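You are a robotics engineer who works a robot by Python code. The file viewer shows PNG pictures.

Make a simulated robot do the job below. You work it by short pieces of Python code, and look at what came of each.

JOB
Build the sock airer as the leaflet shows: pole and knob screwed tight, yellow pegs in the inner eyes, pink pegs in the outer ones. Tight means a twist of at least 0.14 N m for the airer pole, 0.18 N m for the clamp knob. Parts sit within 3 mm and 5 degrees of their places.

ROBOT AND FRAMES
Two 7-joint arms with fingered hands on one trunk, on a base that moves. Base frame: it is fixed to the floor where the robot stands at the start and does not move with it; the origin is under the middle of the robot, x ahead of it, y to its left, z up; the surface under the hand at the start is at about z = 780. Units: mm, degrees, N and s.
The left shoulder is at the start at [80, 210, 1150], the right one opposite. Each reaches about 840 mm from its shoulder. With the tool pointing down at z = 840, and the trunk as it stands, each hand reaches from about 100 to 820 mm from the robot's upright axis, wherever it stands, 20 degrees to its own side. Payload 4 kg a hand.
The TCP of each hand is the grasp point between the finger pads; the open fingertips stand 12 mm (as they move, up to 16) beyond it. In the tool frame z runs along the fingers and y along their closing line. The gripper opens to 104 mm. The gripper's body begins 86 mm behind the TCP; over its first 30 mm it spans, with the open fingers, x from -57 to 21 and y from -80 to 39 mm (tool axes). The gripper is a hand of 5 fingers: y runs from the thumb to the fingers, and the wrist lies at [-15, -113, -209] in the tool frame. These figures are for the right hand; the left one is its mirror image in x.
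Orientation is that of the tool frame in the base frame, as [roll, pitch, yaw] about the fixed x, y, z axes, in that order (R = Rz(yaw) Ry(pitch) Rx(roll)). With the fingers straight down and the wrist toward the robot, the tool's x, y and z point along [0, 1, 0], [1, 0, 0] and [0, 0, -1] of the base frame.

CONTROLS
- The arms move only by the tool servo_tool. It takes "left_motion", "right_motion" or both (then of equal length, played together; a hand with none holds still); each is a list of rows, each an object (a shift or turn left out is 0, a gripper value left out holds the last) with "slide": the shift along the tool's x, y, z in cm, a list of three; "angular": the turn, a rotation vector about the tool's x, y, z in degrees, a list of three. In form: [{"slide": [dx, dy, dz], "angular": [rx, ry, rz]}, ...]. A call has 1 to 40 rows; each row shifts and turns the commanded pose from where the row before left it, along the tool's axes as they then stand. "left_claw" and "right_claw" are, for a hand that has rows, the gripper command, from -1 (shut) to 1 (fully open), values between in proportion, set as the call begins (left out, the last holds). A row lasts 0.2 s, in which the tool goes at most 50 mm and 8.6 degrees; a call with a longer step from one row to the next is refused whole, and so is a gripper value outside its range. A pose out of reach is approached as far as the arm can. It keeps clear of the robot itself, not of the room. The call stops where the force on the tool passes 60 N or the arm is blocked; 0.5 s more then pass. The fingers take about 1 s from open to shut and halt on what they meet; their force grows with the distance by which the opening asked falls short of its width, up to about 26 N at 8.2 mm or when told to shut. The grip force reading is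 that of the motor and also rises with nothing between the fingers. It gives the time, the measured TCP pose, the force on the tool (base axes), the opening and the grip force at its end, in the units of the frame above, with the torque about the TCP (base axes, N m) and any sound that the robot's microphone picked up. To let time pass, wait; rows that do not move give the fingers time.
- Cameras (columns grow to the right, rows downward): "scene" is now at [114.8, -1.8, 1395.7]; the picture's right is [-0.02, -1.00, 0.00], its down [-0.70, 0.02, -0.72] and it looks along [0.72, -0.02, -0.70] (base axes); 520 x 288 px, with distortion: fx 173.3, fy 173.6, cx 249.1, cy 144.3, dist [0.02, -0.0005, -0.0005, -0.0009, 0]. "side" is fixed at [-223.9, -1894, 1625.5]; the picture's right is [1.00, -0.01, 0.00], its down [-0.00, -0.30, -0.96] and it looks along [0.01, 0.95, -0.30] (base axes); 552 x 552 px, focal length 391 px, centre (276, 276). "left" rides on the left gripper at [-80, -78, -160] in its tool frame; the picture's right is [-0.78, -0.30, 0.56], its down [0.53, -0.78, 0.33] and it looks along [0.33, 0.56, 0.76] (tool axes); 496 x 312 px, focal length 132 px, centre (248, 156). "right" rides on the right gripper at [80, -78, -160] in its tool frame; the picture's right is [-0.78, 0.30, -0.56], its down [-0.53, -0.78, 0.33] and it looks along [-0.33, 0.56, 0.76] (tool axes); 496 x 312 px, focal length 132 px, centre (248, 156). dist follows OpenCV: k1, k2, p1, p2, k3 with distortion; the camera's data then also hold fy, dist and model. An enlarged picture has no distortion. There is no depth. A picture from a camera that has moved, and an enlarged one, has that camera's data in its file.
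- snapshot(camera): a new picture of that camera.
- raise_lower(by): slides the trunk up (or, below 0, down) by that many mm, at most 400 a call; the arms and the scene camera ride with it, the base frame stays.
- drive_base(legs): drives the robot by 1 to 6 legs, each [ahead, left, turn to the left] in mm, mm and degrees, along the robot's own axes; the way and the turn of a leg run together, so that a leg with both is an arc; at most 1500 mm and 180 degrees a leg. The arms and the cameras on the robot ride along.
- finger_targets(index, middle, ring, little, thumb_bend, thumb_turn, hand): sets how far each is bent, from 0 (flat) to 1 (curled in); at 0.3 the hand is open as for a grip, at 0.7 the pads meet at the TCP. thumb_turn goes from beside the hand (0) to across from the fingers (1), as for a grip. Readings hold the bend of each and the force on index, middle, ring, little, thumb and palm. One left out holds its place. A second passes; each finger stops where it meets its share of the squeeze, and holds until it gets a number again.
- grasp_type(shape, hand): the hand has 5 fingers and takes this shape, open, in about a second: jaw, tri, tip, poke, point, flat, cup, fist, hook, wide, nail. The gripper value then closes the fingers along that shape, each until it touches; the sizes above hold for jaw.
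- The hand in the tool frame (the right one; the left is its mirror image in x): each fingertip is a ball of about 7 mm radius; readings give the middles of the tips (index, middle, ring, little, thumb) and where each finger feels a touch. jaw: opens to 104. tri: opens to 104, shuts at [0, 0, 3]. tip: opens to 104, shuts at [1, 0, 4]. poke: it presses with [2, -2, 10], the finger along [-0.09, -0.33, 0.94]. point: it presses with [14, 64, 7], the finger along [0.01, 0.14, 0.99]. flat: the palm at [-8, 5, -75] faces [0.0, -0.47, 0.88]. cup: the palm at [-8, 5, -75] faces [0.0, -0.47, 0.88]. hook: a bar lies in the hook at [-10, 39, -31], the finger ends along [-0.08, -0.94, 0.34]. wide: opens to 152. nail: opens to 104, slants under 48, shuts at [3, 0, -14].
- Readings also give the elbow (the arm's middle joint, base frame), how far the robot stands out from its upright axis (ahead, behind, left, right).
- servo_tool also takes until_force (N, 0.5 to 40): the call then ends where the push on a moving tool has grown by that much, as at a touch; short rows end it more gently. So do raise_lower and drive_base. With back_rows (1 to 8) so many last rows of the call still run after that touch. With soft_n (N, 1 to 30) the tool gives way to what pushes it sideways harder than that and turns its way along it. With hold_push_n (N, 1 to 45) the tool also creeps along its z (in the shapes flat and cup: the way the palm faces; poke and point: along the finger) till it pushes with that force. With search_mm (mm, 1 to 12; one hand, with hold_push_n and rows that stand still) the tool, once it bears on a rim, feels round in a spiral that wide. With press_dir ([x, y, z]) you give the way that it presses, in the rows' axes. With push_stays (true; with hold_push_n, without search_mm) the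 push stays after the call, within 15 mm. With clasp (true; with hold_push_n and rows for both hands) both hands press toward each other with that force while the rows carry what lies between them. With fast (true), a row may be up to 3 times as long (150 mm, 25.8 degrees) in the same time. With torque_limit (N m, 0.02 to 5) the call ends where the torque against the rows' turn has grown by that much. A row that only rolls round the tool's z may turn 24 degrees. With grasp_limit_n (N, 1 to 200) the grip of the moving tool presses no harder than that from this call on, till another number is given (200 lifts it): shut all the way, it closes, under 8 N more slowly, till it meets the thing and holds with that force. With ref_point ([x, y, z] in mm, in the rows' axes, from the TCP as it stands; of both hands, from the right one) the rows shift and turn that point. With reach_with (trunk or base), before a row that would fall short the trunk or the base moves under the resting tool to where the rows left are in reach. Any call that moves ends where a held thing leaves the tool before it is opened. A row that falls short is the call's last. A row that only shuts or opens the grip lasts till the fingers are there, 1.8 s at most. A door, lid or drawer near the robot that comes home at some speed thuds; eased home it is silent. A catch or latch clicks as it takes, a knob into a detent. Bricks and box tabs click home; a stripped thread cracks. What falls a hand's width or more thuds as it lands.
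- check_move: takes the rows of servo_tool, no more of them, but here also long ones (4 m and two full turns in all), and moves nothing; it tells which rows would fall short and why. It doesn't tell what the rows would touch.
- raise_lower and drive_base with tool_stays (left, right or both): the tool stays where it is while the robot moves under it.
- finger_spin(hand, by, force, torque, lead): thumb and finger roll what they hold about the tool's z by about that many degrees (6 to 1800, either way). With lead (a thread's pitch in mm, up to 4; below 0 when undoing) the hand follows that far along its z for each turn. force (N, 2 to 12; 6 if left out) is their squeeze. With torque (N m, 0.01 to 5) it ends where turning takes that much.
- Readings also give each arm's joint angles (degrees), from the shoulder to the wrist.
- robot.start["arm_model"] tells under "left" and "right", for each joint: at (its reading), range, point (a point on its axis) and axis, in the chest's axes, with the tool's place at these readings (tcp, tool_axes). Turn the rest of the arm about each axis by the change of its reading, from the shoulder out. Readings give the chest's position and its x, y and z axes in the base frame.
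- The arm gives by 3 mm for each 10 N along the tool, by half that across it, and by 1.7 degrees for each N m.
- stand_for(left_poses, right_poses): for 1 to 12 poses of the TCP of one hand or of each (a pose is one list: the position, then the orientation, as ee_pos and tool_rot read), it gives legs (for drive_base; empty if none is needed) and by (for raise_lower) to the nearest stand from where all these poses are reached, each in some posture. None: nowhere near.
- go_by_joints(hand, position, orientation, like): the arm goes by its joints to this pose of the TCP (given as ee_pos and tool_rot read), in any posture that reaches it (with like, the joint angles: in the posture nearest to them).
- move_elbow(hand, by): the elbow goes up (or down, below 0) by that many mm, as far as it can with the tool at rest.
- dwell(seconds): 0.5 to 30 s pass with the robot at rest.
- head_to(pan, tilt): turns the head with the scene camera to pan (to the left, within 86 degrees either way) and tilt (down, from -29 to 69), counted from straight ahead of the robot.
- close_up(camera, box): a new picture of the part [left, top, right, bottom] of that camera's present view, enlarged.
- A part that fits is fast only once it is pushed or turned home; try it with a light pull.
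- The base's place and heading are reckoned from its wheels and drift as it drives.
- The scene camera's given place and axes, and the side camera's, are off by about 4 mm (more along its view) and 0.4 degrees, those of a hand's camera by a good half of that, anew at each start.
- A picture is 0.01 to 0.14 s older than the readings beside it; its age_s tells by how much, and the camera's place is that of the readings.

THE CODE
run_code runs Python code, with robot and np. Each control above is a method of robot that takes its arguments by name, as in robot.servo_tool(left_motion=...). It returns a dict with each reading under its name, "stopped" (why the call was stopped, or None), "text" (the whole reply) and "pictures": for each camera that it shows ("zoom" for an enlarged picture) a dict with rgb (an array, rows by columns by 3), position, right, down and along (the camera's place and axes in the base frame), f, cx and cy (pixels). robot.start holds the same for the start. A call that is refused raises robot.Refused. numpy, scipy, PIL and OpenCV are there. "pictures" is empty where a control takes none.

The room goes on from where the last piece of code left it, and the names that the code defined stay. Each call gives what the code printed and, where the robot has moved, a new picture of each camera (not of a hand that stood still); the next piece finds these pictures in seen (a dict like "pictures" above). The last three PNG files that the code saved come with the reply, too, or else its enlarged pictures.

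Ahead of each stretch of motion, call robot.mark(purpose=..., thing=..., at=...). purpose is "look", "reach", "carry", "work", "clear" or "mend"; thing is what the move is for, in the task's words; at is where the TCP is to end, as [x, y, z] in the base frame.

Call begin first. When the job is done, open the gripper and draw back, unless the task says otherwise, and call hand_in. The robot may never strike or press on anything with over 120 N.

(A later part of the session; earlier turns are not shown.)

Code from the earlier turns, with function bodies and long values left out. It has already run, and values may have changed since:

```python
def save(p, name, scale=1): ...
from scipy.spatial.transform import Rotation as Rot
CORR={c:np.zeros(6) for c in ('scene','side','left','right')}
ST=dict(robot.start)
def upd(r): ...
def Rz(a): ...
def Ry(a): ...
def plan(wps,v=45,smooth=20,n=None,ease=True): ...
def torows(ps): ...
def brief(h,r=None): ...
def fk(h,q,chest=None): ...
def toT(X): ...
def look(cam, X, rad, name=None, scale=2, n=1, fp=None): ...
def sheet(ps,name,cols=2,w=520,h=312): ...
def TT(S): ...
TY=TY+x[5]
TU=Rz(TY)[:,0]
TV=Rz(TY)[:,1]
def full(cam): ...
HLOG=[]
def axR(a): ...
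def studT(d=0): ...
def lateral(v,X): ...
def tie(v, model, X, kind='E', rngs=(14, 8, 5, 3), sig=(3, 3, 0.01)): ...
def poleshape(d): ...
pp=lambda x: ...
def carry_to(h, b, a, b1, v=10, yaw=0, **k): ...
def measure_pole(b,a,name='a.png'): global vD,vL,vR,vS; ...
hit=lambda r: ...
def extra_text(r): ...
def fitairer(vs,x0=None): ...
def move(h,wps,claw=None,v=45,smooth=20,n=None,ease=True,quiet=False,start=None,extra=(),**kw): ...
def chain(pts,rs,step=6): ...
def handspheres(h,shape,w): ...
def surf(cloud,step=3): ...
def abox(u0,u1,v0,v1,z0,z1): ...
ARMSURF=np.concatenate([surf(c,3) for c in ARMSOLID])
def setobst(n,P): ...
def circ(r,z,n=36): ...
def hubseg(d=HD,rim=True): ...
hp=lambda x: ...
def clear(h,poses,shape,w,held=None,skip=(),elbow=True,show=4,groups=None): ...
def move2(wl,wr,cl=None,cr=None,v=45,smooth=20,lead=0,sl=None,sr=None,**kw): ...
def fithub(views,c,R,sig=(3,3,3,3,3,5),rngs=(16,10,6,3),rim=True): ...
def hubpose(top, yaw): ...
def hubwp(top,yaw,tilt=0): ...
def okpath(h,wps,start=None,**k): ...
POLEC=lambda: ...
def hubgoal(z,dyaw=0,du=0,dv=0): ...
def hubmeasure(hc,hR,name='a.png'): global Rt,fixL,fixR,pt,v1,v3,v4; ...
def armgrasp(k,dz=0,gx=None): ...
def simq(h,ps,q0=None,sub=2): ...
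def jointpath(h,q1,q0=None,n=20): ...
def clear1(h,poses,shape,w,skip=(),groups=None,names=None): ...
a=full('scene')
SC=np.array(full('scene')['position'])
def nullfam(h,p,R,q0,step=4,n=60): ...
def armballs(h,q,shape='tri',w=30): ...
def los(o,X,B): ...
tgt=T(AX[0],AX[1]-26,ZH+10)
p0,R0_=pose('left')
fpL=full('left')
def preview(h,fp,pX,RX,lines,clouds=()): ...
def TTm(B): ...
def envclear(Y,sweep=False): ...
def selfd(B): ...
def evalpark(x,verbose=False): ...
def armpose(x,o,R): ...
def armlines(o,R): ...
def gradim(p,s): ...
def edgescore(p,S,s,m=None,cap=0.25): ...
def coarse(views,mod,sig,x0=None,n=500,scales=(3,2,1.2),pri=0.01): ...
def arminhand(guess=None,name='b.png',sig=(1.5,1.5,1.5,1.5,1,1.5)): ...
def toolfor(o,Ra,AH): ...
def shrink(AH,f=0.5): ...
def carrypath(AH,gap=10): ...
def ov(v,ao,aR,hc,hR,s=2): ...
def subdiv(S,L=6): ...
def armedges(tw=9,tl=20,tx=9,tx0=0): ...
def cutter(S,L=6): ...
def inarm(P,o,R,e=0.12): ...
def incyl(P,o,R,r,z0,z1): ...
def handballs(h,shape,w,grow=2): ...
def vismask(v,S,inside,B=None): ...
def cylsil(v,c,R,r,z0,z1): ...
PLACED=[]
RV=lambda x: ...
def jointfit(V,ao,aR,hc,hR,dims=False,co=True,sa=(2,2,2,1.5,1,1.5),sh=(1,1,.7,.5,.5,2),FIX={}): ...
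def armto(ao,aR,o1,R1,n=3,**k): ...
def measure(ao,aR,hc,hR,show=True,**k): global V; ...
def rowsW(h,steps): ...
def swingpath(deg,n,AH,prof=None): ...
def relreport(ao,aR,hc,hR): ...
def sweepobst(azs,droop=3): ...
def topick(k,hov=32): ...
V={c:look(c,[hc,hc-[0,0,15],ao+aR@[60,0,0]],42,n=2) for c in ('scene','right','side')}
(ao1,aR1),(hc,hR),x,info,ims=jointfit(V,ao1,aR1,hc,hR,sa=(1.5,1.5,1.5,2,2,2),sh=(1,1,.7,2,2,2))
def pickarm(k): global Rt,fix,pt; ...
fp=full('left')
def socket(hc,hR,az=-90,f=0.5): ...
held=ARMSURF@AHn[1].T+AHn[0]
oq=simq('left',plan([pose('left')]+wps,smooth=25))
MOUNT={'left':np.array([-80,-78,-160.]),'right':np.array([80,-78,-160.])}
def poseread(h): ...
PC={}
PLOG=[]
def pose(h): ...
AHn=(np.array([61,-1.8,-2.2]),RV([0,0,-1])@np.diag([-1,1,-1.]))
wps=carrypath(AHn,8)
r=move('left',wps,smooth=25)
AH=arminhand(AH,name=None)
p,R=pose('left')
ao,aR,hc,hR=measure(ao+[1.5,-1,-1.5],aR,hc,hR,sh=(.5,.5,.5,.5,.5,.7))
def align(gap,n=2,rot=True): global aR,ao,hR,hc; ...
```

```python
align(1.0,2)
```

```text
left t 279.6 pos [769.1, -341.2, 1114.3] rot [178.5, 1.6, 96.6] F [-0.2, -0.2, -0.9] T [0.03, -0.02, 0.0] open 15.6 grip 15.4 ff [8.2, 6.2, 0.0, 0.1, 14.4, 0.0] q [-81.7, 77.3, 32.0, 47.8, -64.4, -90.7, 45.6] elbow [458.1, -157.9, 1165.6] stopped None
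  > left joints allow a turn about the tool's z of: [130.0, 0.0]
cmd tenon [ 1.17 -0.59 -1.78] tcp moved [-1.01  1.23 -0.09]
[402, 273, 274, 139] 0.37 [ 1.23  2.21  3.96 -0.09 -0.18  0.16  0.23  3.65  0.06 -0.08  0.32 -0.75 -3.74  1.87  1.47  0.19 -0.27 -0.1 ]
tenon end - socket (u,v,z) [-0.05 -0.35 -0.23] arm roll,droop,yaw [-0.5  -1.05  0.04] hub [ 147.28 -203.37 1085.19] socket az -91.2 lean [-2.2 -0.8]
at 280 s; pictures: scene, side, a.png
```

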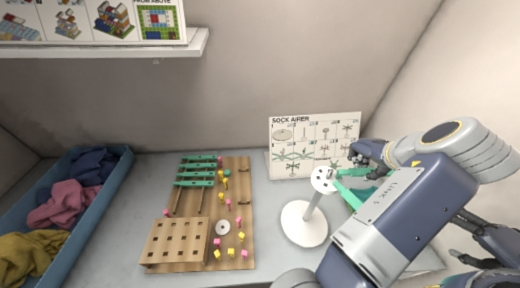

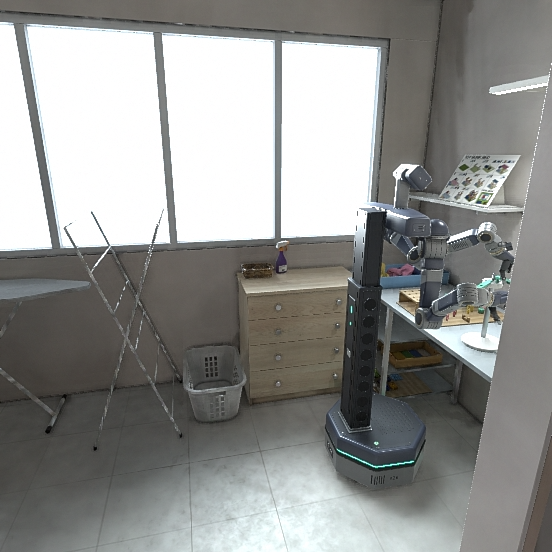

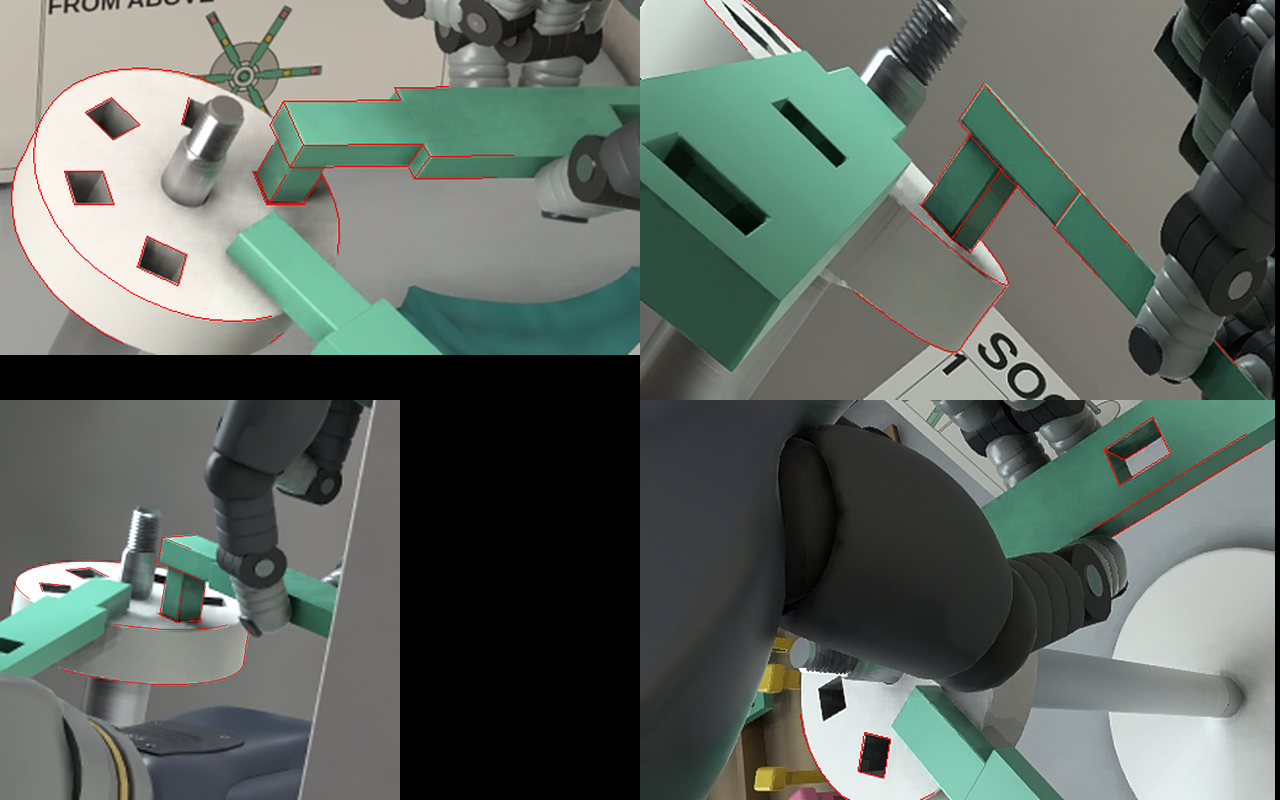

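```python
def insert(f=3):
    global ao,aR,hc,hR
    s,Rs=socket(hc,hR); tip=ao+aR@[0,0,-30]; d=Rz(-TY)@(s-tip); gap=-d[2]; n=Rz(-TY)@Rs[:,2]; L=gap+20.0
    steps=[(d[0],d[1],-max(gap-0.5,0))]; L-=max(gap-0.5,0)
    steps+=[-n*L*k for k in (0.08,0.15,0.25,0.25,0.18,0.09)]
    pb=pose('left')[0]; r=upd(robot.servo_tool(left_motion=rowsW('left',steps),until_force=f)); brief('left'); extra_text(r)
    dd=pose('left')[0]-pb; print('moved',Rz(-TY)@dd)
    ao,aR,hc,hR=measure(ao+dd,aR,hc,hR,sa=(1.,1.,1.5,.7,1,1),sh=(.5,.5,.4,1,1,1.5))
insert()
```

```text
left t 281.4 pos [771.0, -342.5, 1104.3] rot [178.5, 1.5, 96.6] F [0.1, -1.9, 0.8] T [0.02, -0.02, 0.01] open 16.4 grip 14.9 ff [8.1, 6.7, 0.1, 0.0, 15.0, 0.0] q [-81.5, 76.0, 31.9, 48.0, -63.9, -89.9, 46.1] elbow [461.9, -156.4, 1157.2] stopped stopped in row 6 (left hand): the force on the tool changed by as much as was asked; the commanded pose now lies on the row's line, as far along as the tool got
  > left joints allow a turn about the tool's z of: [130.0, 0.0]
  > stopped in row 6 (left hand): the force on the tool changed by as much as was asked; the commanded pose now lies on the row's line, as far along as the tool got
moved [  2.74  -1.01 -12.17]
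[347, 184, 213, 123] 0.45 [-0.51  0.39  3.71 -0.13 -0.13  1.69 -0.27  1.77  0.17 -0.22  0.2   0.07 -2.67 -0.74  3.59 -2.65 -1.61  1.08]
tenon end - socket (u,v,z) [  1.96  -0.65 -14.43] arm roll,droop,yaw [-1.    5.52 -2.41] hub [ 147.17 -202.22 1085.04] socket az -90.9 lean [-0.44 -0.06]
at 281 s; pictures: scene, left, side, a.png
```

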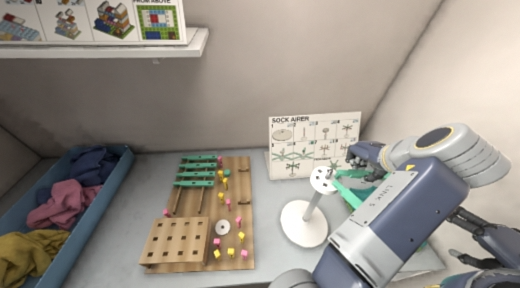

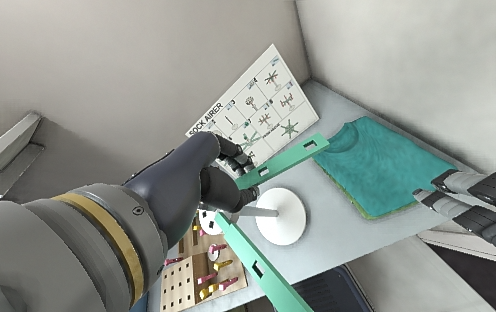

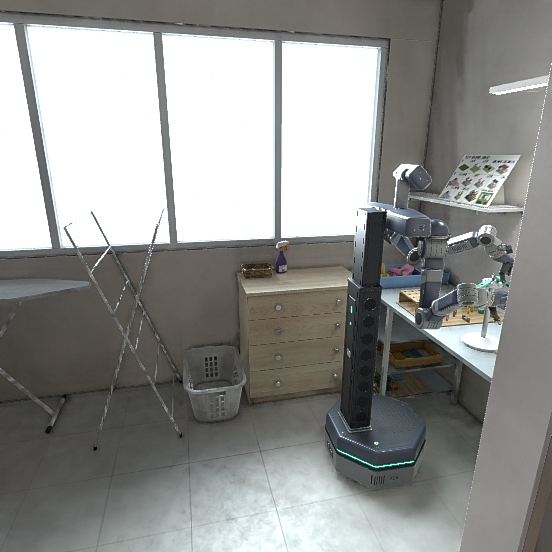

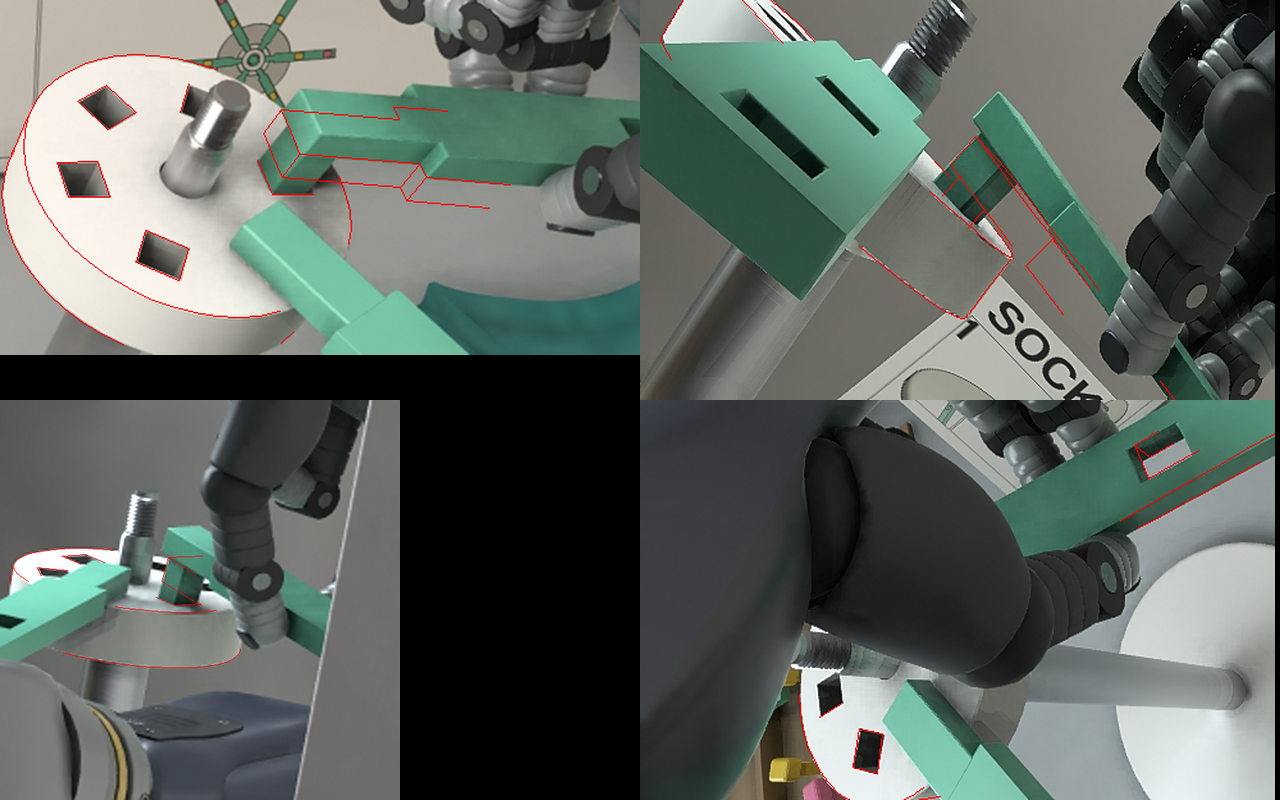

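```python
print(PLOG[-4:])
AH=arminhand((AH[0]+[0,0,-10],AH[1]@Ry(9)),name='b.png',sig=(2,2,2,2,3,2)); p,R=pose('left'); ao,aR=p+R@AH[0],R@AH[1]
ao,aR,hc,hR=measure(ao+[3,-1.5,-1],aR,hc,hR,sa=(2,2,2,1.5,1.5,1.5),sh=(.5,.5,.4,.7,.7,.7))
ov(V['scene'],ao,aR,hc,hR,2).save('c.png')
```

```text
[('left', 277.8, array([-0.19,  1.61, -0.27]), array([-0.34,  1.52, -0.66])), ('left', 278.8, array([0.76, 1.73, 0.99]), array([-1.05,  0.94, -0.75])), ('left', 279.6, array([ 1.47,  0.9 , -0.32]), array([-0.49,  0.16, -2.23])), ('left', 281.4, array([0.5 , 0.12, 1.84]), array([-1.14,  0.98, -0.79]))]
arm in tool [ 58.68  -3.   -10.1 ] at grip [ 0.08 -1.21  3.59] rot [ 1.23  8.36 -1.92] {'n': [406], 'med': 0.2, 'sd': array([0.17, 0.37, 0.8 , 0.31, 0.59, 0.28])}
[413, 221, 226, 135] 0.37 [-0.23  0.78  3.67 -0.23 -0.1   0.   -0.4   1.92  0.22 -0.06 -0.02 -0.85 -2.48  1.71 -0.35 -0.16  0.15  0.03]
tenon end - socket (u,v,z) [ 0.68  0.73 -2.35] arm roll,droop,yaw [ 0.8   7.76 -0.02] hub [ 147.31 -202.24 1084.9 ] socket az -90.9 lean [-0.46  0.08]
at 281 s; pictures: b.png, a.png, c.png
```

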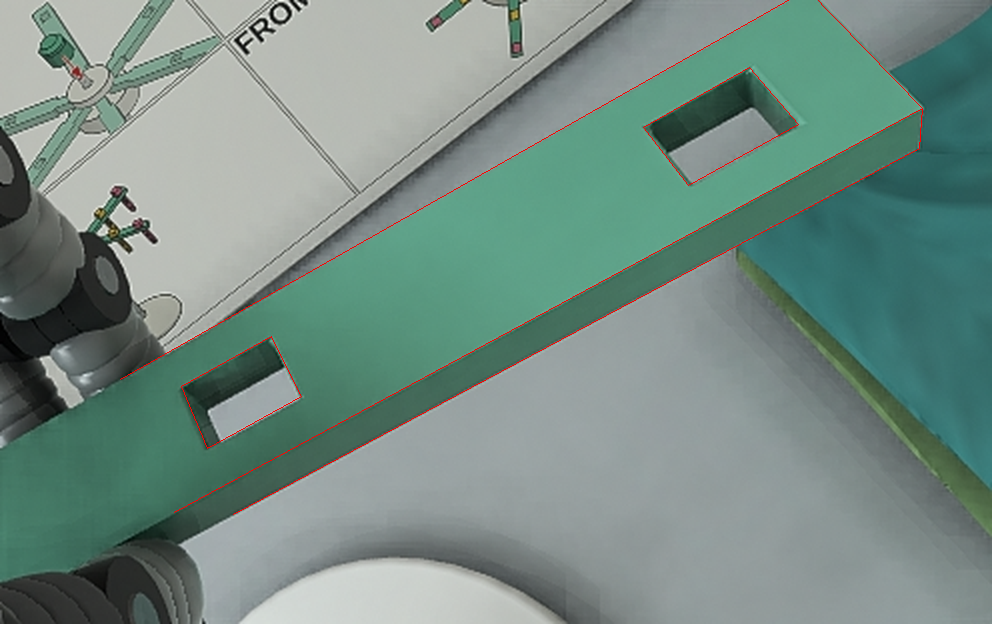

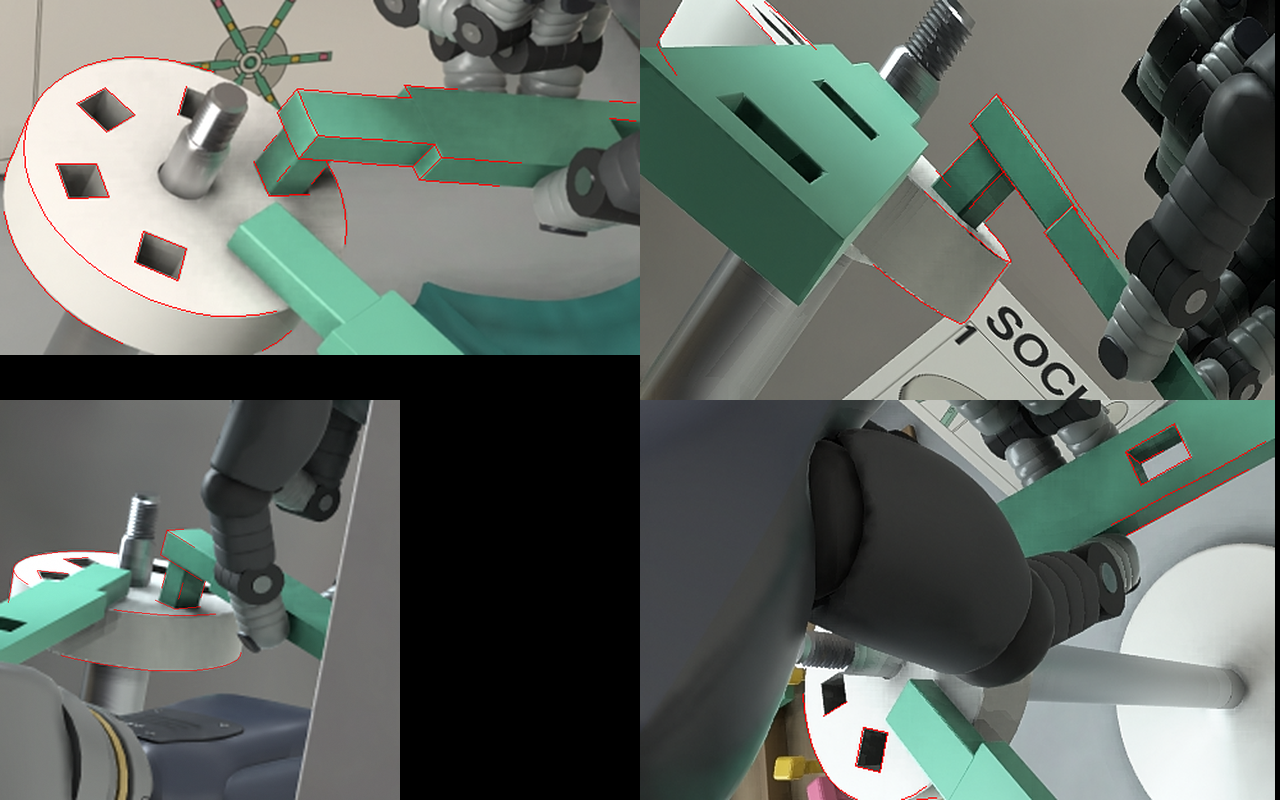

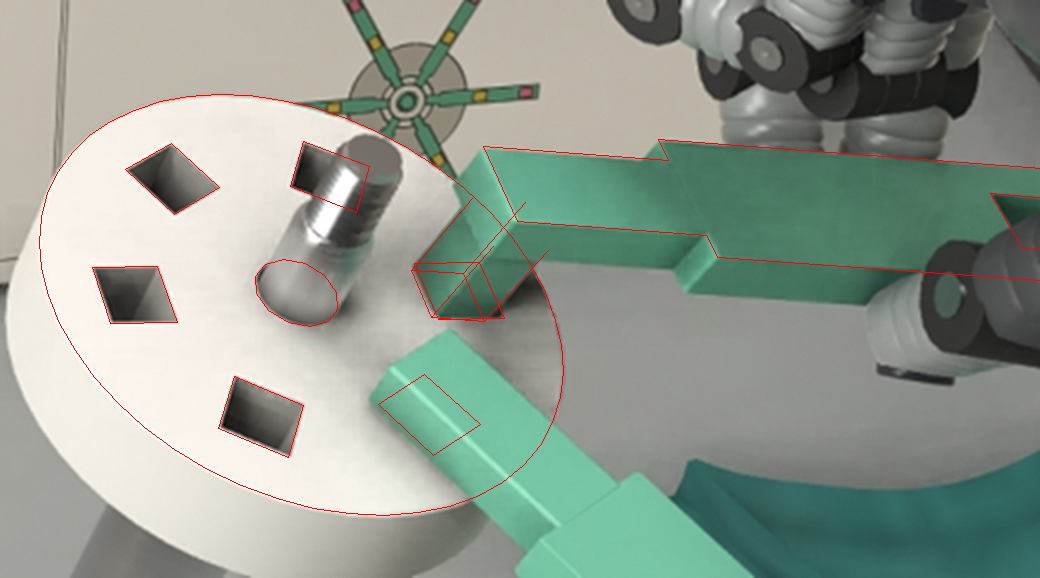

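```python
robot.mark(purpose='mend',thing='level airer arm 2 in its socket',at=(pose('left')[0]+[0,2,8]).tolist())
s,Rs=socket(hc,hR,f=1); tip=ao+aR@[0,0,-30]; tip1=s+Rz(TY)@[0.2,-0.5,-2.5]; o1=tip1+Rs@[0,0,30]
armto(ao,aR,o1,Rs,n=4,left_claw=-1,grasp_limit_n=23)
ao,aR,hc,hR=measure(o1,Rs,hc,hR,sa=(1.2,1.2,1.2,1,1.5,1.5),sh=(.7,.7,.4,1,1,2))
```

```text
left t 282.5 pos [769.9, -339.5, 1110.3] rot [178.6, 9.1, 96.7] F [1.0, -4.3, 1.6] T [0.06, 0.01, -0.01] open 14.3 grip 23.2 ff [11.9, 10.1, 0.0, 0.1, 21.9, 0.0] q [-83.3, 72.9, 33.7, 58.0, -59.9, -87.6, 44.5] elbow [446.1, -152.7, 1143.1] stopped None
  > left joints allow a turn about the tool's z of: [140.0, -20.0]
[390, 242, 238, 129] 0.34 [ 1.55  2.05  3.54 -0.13 -0.18  0.12 -0.57  1.84  0.39 -0.26  0.26 -0.47 -3.15  0.72  0.98  0.14  0.   -0.03]
tenon end - socket (u,v,z) [ 0.34  0.48 -1.97] arm roll,droop,yaw [-0.61  0.01 -0.1 ] hub [ 147.3  -202.23 1084.83] socket az -90.8 lean [-0.46 -0.01]
at 283 s; pictures: scene, left, side, a.png
```

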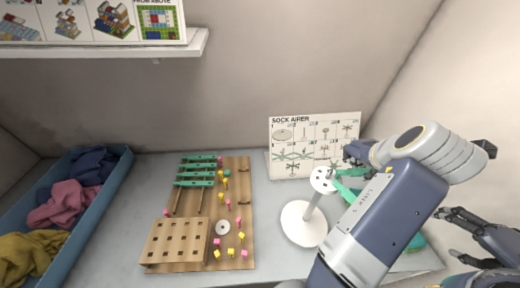

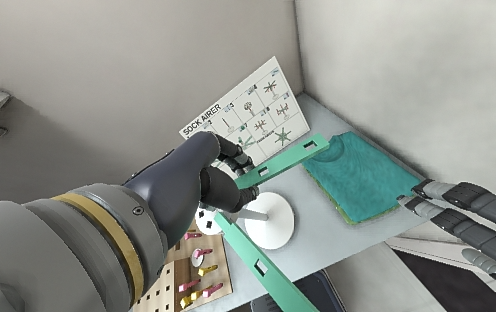

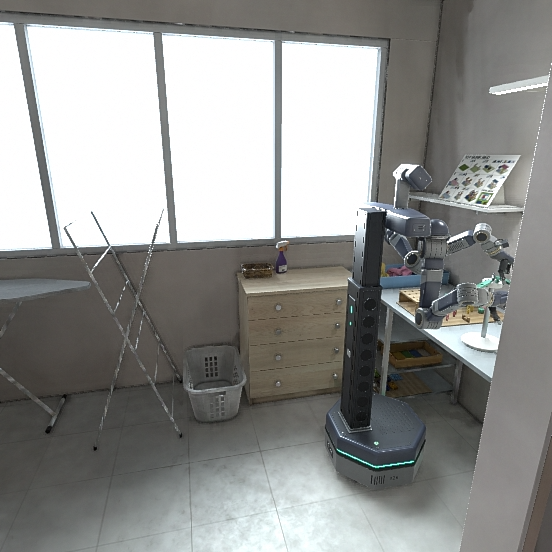

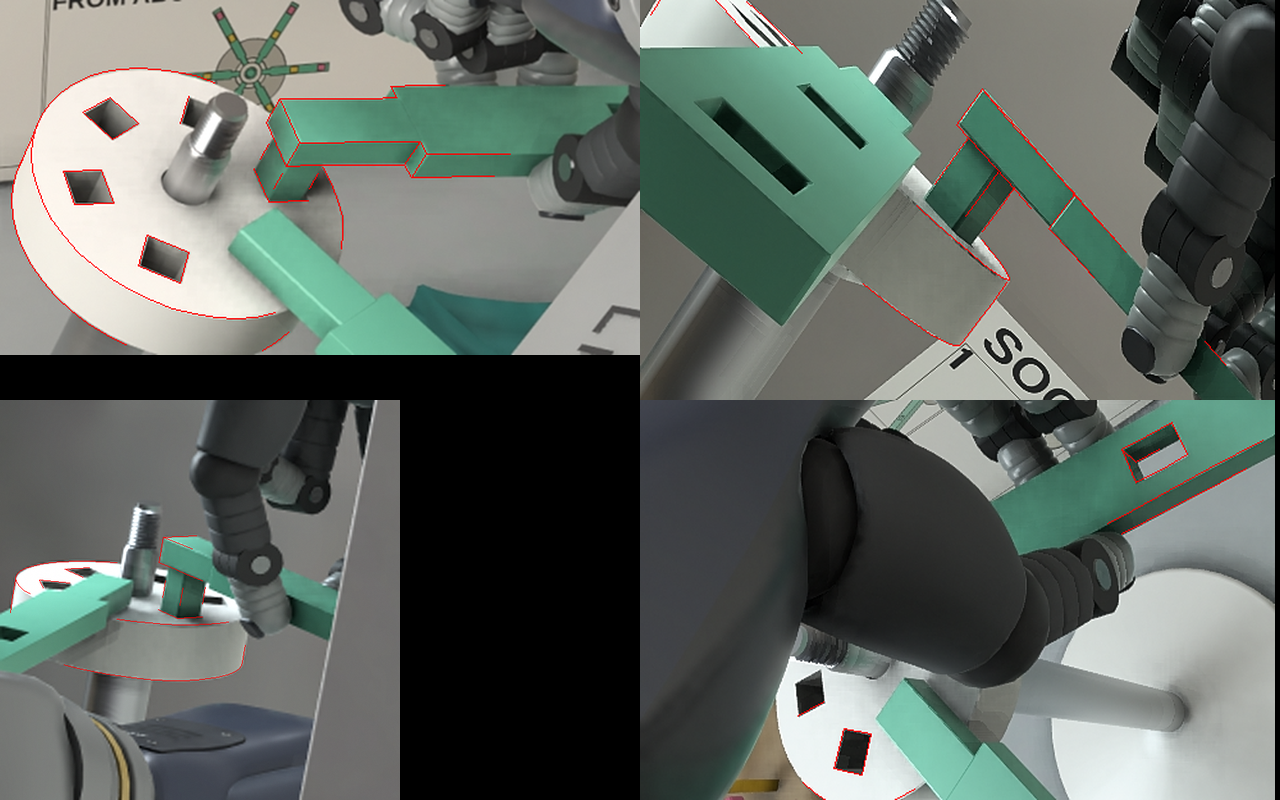

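```python
robot.mark(purpose='carry',thing='airer arm 2 into its hub socket',at=(pose('left')[0]-[0,1.5,18]).tolist())
pb=pose('left')[0]; r=upd(robot.servo_tool(left_motion=rowsW('left',[(-0.2,-1.6,0),(0,0,-1.5),(0,0,0),(0,0,0)]))); brief('left'); extra_text(r); print([ (k,v) for k,v in r.items() if 'mean' in k])
dd=pose('left')[0]-pb; print('moved',Rz(-TY)@dd)
ao,aR,hc,hR=measure(ao+[0,-0.5,-1.5],aR,hc,hR,sa=(1.,1.,1,.7,1,1),sh=(.5,.5,.4,1,1,1.))
```

```text
left t 283.4 pos [769.5, -340.9, 1109.5] rot [178.6, 9.1, 96.7] F [1.6, -3.5, 2.0] T [0.05, 0.02, -0.07] open 14.8 grip 23.1 ff [10.6, 11.6, 0.0, 0.1, 21.5, 0.1] q [-83.4, 72.8, 33.7, 57.7, -59.9, -87.5, 44.8] elbow [446.4, -150.9, 1141.2] stopped None
  > left joints allow a turn about the tool's z of: [140.0, -10.0]
[('left_mean force', [1.5, -3.53, 1.69]), ('right_mean force', [0.65, -0.12, -0.03])]
moved [ 0.27 -1.37 -1.8 ]
[397, 240, 248, 124] 0.32 [ 1.59  2.02  3.25 -0.59  0.18  0.14 -0.56  1.6   0.41 -0.11  0.29 -0.61 -1.77  1.03  0.8   0.1   0.01 -0.17]
tenon end - socket (u,v,z) [ 0.35  0.59 -2.13] arm roll,droop,yaw [-0.6   1.74 -0.13] hub [ 147.16 -202.1  1084.84] socket az -91.0 lean [-0.53  0.14]
at 283 s; pictures: scene, side, a.png
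```

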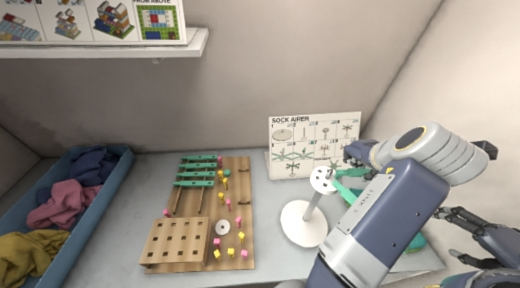

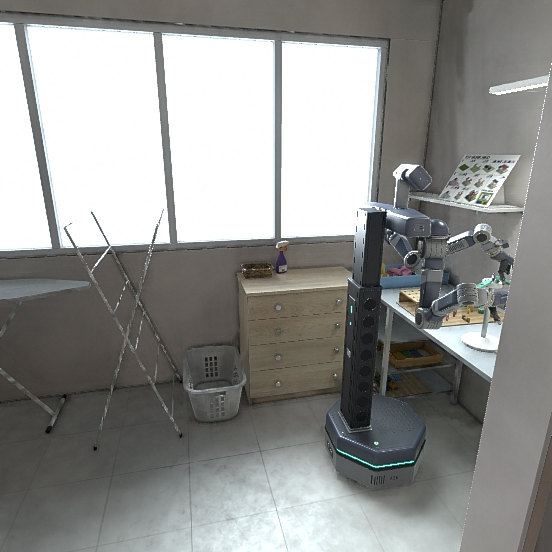

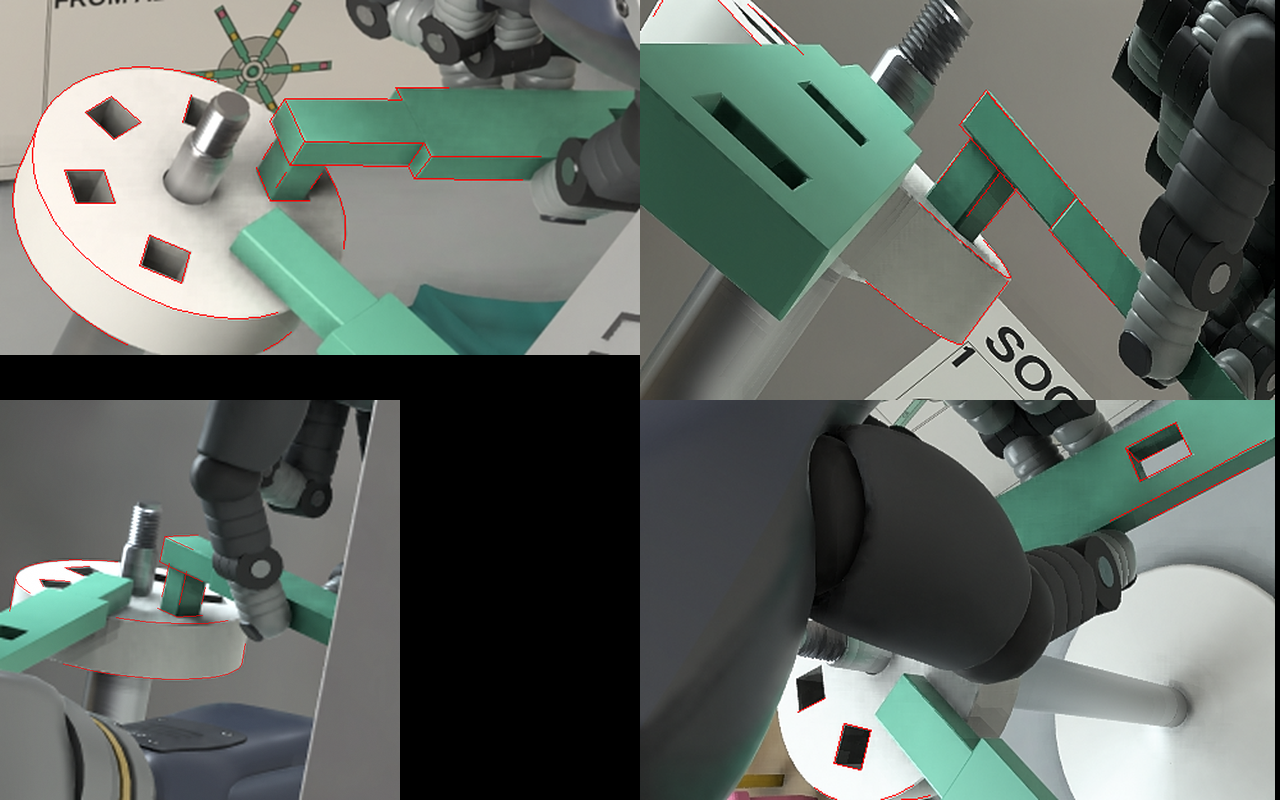

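```python
pb=pose('left')[0]; r=upd(robot.servo_tool(left_motion=rowsW('left',[(0,-1.7,0.8),(0,0,0),(0,0,0)]))); brief('left'); extra_text(r); print(Rz(-TY)@r['left_mean force'])
dd=pose('left')[0]-pb; print('moved',Rz(-TY)@dd)
ao,aR,hc,hR=measure(ao+[0,-0.7,0.3],aR,hc,hR,sa=(1.,1.,1,.7,1,1),sh=(.5,.5,.4,1,1,1.))
```

```text
left t 284.2 pos [769.0, -340.4, 1111.3] rot [178.7, 9.1, 96.7] F [0.7, -1.7, 2.8] T [0.07, 0.0, 0.01] open 14.6 grip 22.8 ff [10.5, 11.2, 0.0, 0.1, 21.7, 0.0] q [-83.3, 73.0, 33.6, 57.3, -60.0, -87.6, 45.1] elbow [449.8, -152.7, 1143.6] stopped None
  > left joints allow a turn about the tool's z of: [140.0, -10.0]
[ 0.01 -1.4   0.86]
moved [-1.39 -1.13  0.66]
[397, 239, 233, 127] 0.3 [ 1.76  2.24  3.2  -0.65 -0.02  0.23 -0.64  1.58  0.42 -0.17  0.16 -0.54 -3.28  0.66  0.64  0.1   0.08 -0.1 ]
tenon end - socket (u,v,z) [-0.18  0.18 -2.82] arm roll,droop,yaw [-0.47  0.51  0.06] hub [ 147.23 -202.26 1084.85] socket az -90.9 lean [-0.4   0.02]
at 284 s; pictures: scene, side, a.png
```

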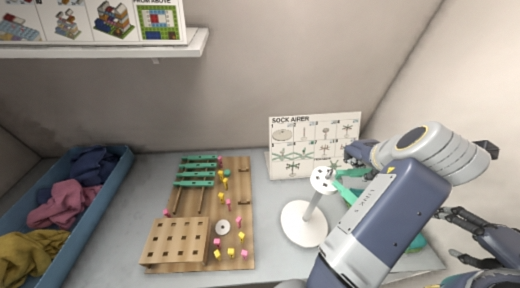

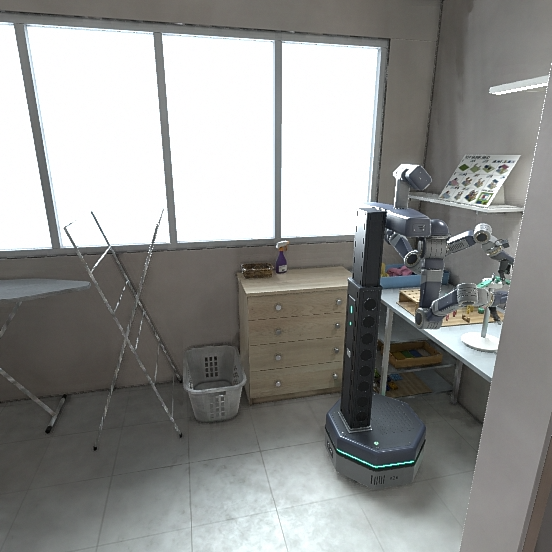

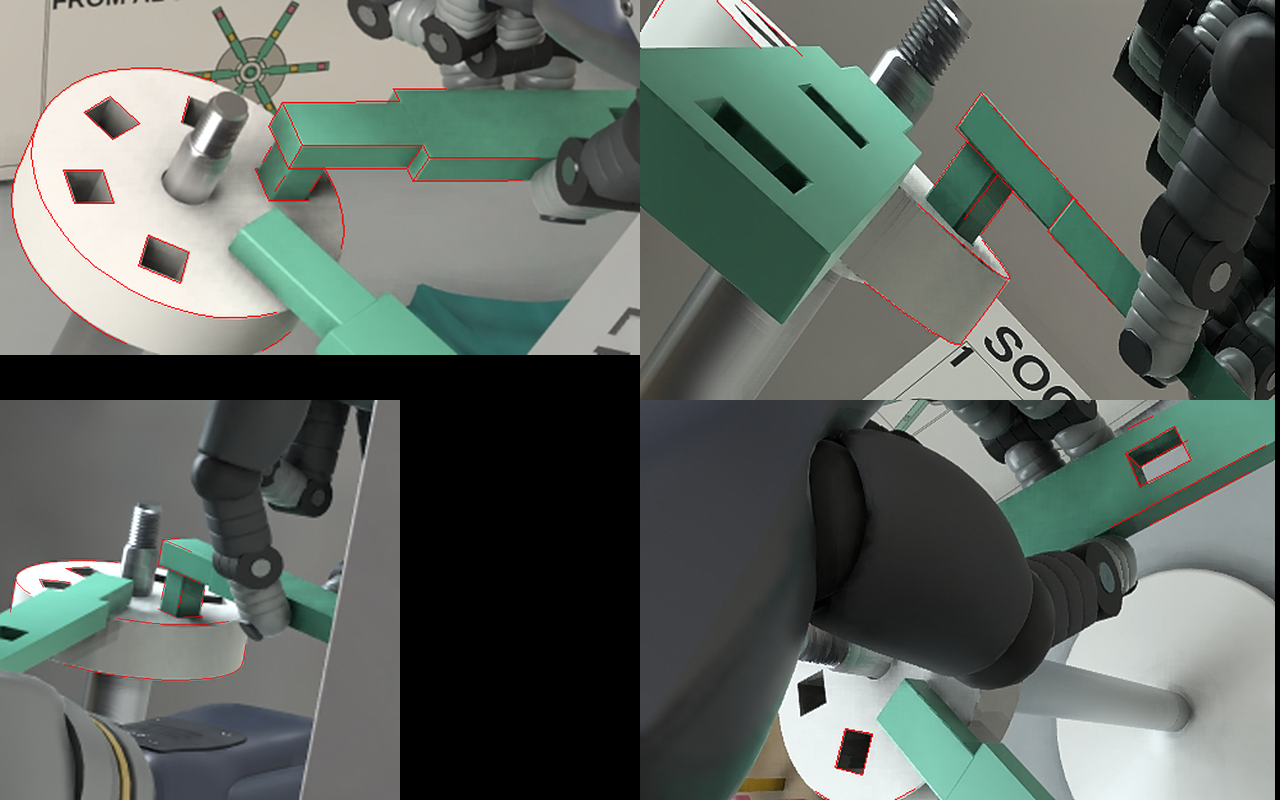

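```python
pb=pose('left')[0]; r=upd(robot.servo_tool(left_motion=rowsW('left',[(0,-1.2,0),(0,-0.2,-1.5),(0,-0.1,-2.5),(0,0,-3.5),(0,0,-3.5),(0,0,-3),(0,0,-2.5)]),until_force=2.5)); brief('left'); extra_text(r)
dd=pose('left')[0]-pb; print('moved',Rz(-TY)@dd)
def remeasure(**k):
    global AH,ao,aR,hc,hR
    AH=arminhand(AH,name=None,sig=(1.5,1.5,1.5,1.5,3,2)); p,R=pose('left'); ao,aR=p+R@AH[0],R@AH[1]
    ao,aR,hc,hR=measure(ao+[3,-1.2,-0.8],aR,hc,hR,sa=(1.5,1.5,1.5,1.,1.,1.),**k)
remeasure(sh=(.5,.5,.4,1,1,1.5))
```

```text
left t 286.0 pos [770.2, -341.9, 1093.2] rot [178.7, 9.2, 96.8] F [-0.3, 0.5, 0.1] T [0.05, 0.0, 0.04] open 14.6 grip 23.0 ff [10.6, 10.4, 0.0, 0.0, 21.6, 0.1] q [-83.3, 71.2, 33.8, 57.2, -59.3, -86.2, 46.2] elbow [445.8, -148.1, 1135.9] stopped None
  > left joints allow a turn about the tool's z of: [140.0, -20.0]
moved [  1.06  -0.45 -16.99]
arm in tool [60.8  -1.82 -9.8 ] at grip [ 2.14 -0.96  3.72] rot [ 1.79  8.2  -1.1 ] {'n': [421], 'med': 0.18, 'sd': array([0.16, 0.37, 0.76, 0.3 , 0.53, 0.26])}
[404, 141, 197, 100] 0.33 [ 0.6   1.    3.33 -0.37  2.57 -0.3  -0.73  1.26  0.47 -0.17  0.05 -0.66 -3.25  1.19  0.17  0.46  0.07  0.03]
tenon end - socket (u,v,z) [  0.25  -0.29 -20.2 ] arm roll,droop,yaw [-0.21 -0.86 -0.98] hub [ 147.71 -202.92 1084.92] socket az -90.4 lean [-0.17 -0.26]
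at 286 s; pictures: scene, left, side, a.png
```

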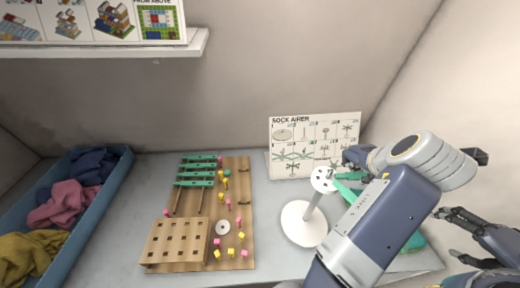

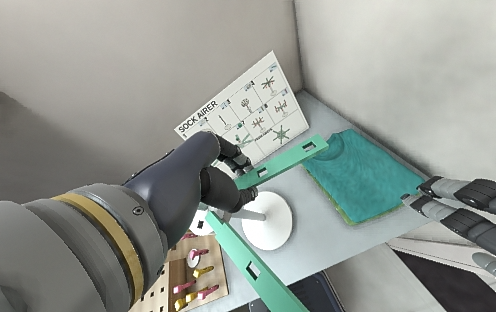

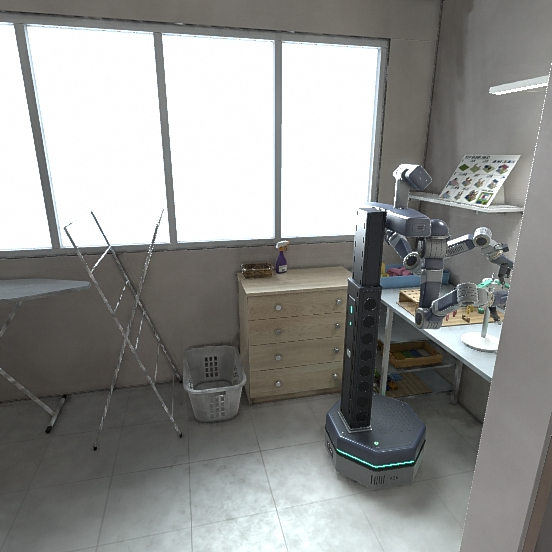

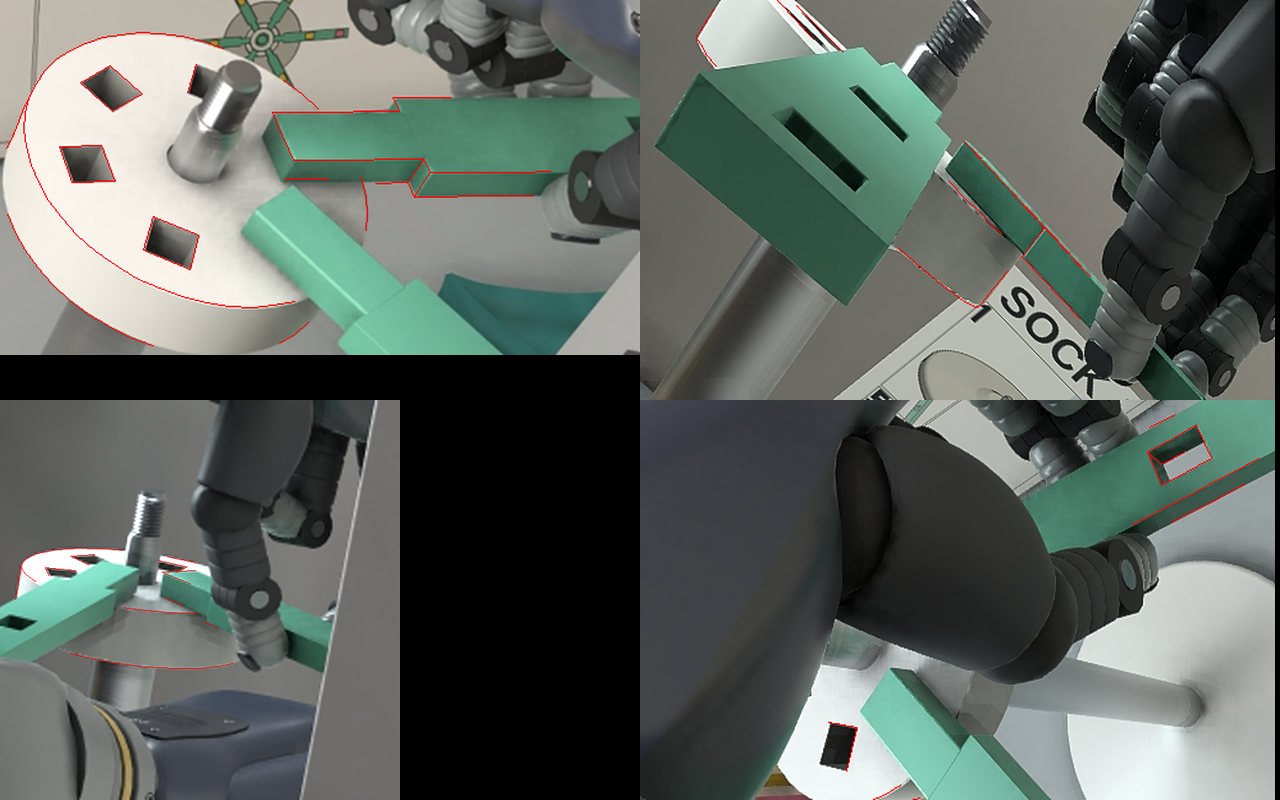

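```python
def swing(deg=None,dyaw=0,n=11):
    global ao,aR,hR
    az=np.degrees(np.arctan2(socket(hc,hR)[1][:,0]@TV,socket(hc,hR)[1][:,0]@TU)); deg=deg or (-150-az)
    p,R=pose('left'); ax=p+R@(AH[0]+AH[1]@[-26.1,0,-10]); tn=p+R@AH[0]
    prof=np.array([.35,.75]+[1]*(n-4)+[.75,.35]); t=np.concatenate([[0],np.cumsum(prof)]); t/=t[-1]
    ps=[(ax+Rz(deg*k)@(tn+Rz(dyaw*k)@(p-tn)-ax),Rz((deg+dyaw)*k)@R) for k in t]; A={'left_motion':torows(ps)}
    txt=robot.check_move(**A)['text']; assert 'every row is in reach' in txt,txt
    robot.mark(purpose='work',thing='turn the hub to the next socket',at=ps[-1][0].tolist())
    r=upd(robot.servo_tool(**A)); brief('left'); extra_text(r); print('axis',toT(ax),deg)
    Q=Rz(deg); ao,aR,hR=hc+Q@(ao-hc),Rz(dyaw)@Q@aR,Q@hR; PLACED[:]=[(hc+Q@(o-hc),Q@R_) for o,R_ in PLACED]
def armyaw():
    # the held (or just released) arm against the hub and its neighbours, from the left camera
    global AH
    AH=arminhand(AH,name=None,sig=(1.5,1.5,1.5,1.5,3,2)); p,R=pose('left'); d=R@AH[1][:,0]; print('held arm az',np.degrees(np.arctan2(d@TV,d@TU)))
swing(dyaw=1.0); armyaw()
X=[hc,ao+aR@[35,0,0],hc-[0,0,15]]
V={c:look(c,X,42,n=2) for c in ('scene','right','side','left')}
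sheet([ov(v,ao,aR,hc,hR,1) for v in V.values()],'a.png',2,640,400)
```

```text
left t 288.5 pos [690.0, -312.4, 1094.8] rot [178.4, 9.0, 38.1] F [-0.6, -1.7, 0.1] T [0.01, -0.02, 0.0] open 14.6 grip 23.0 ff [10.0, 11.6, 0.1, 0.0, 21.4, 0.0] q [-85.1, 62.7, 41.4, 85.2, -21.8, -97.7, -19.6] elbow [432.7, -135.5, 1095.0] stopped None
  > left joints allow a turn about the tool's z of: [110.0, -40.0]
axis [ 146.36 -201.71 1083.11] -59.58749029321528
arm in tool [60.45 -0.19 -9.63] at grip [ 1.78 -0.74  3.86] rot [1.5  8.19 0.29] {'n': [416], 'med': 0.19, 'sd': array([0.15, 0.35, 0.72, 0.33, 0.52, 0.25])}
held arm az -151.94236308373175
at 289 s; pictures: scene, left, side, a.png
```

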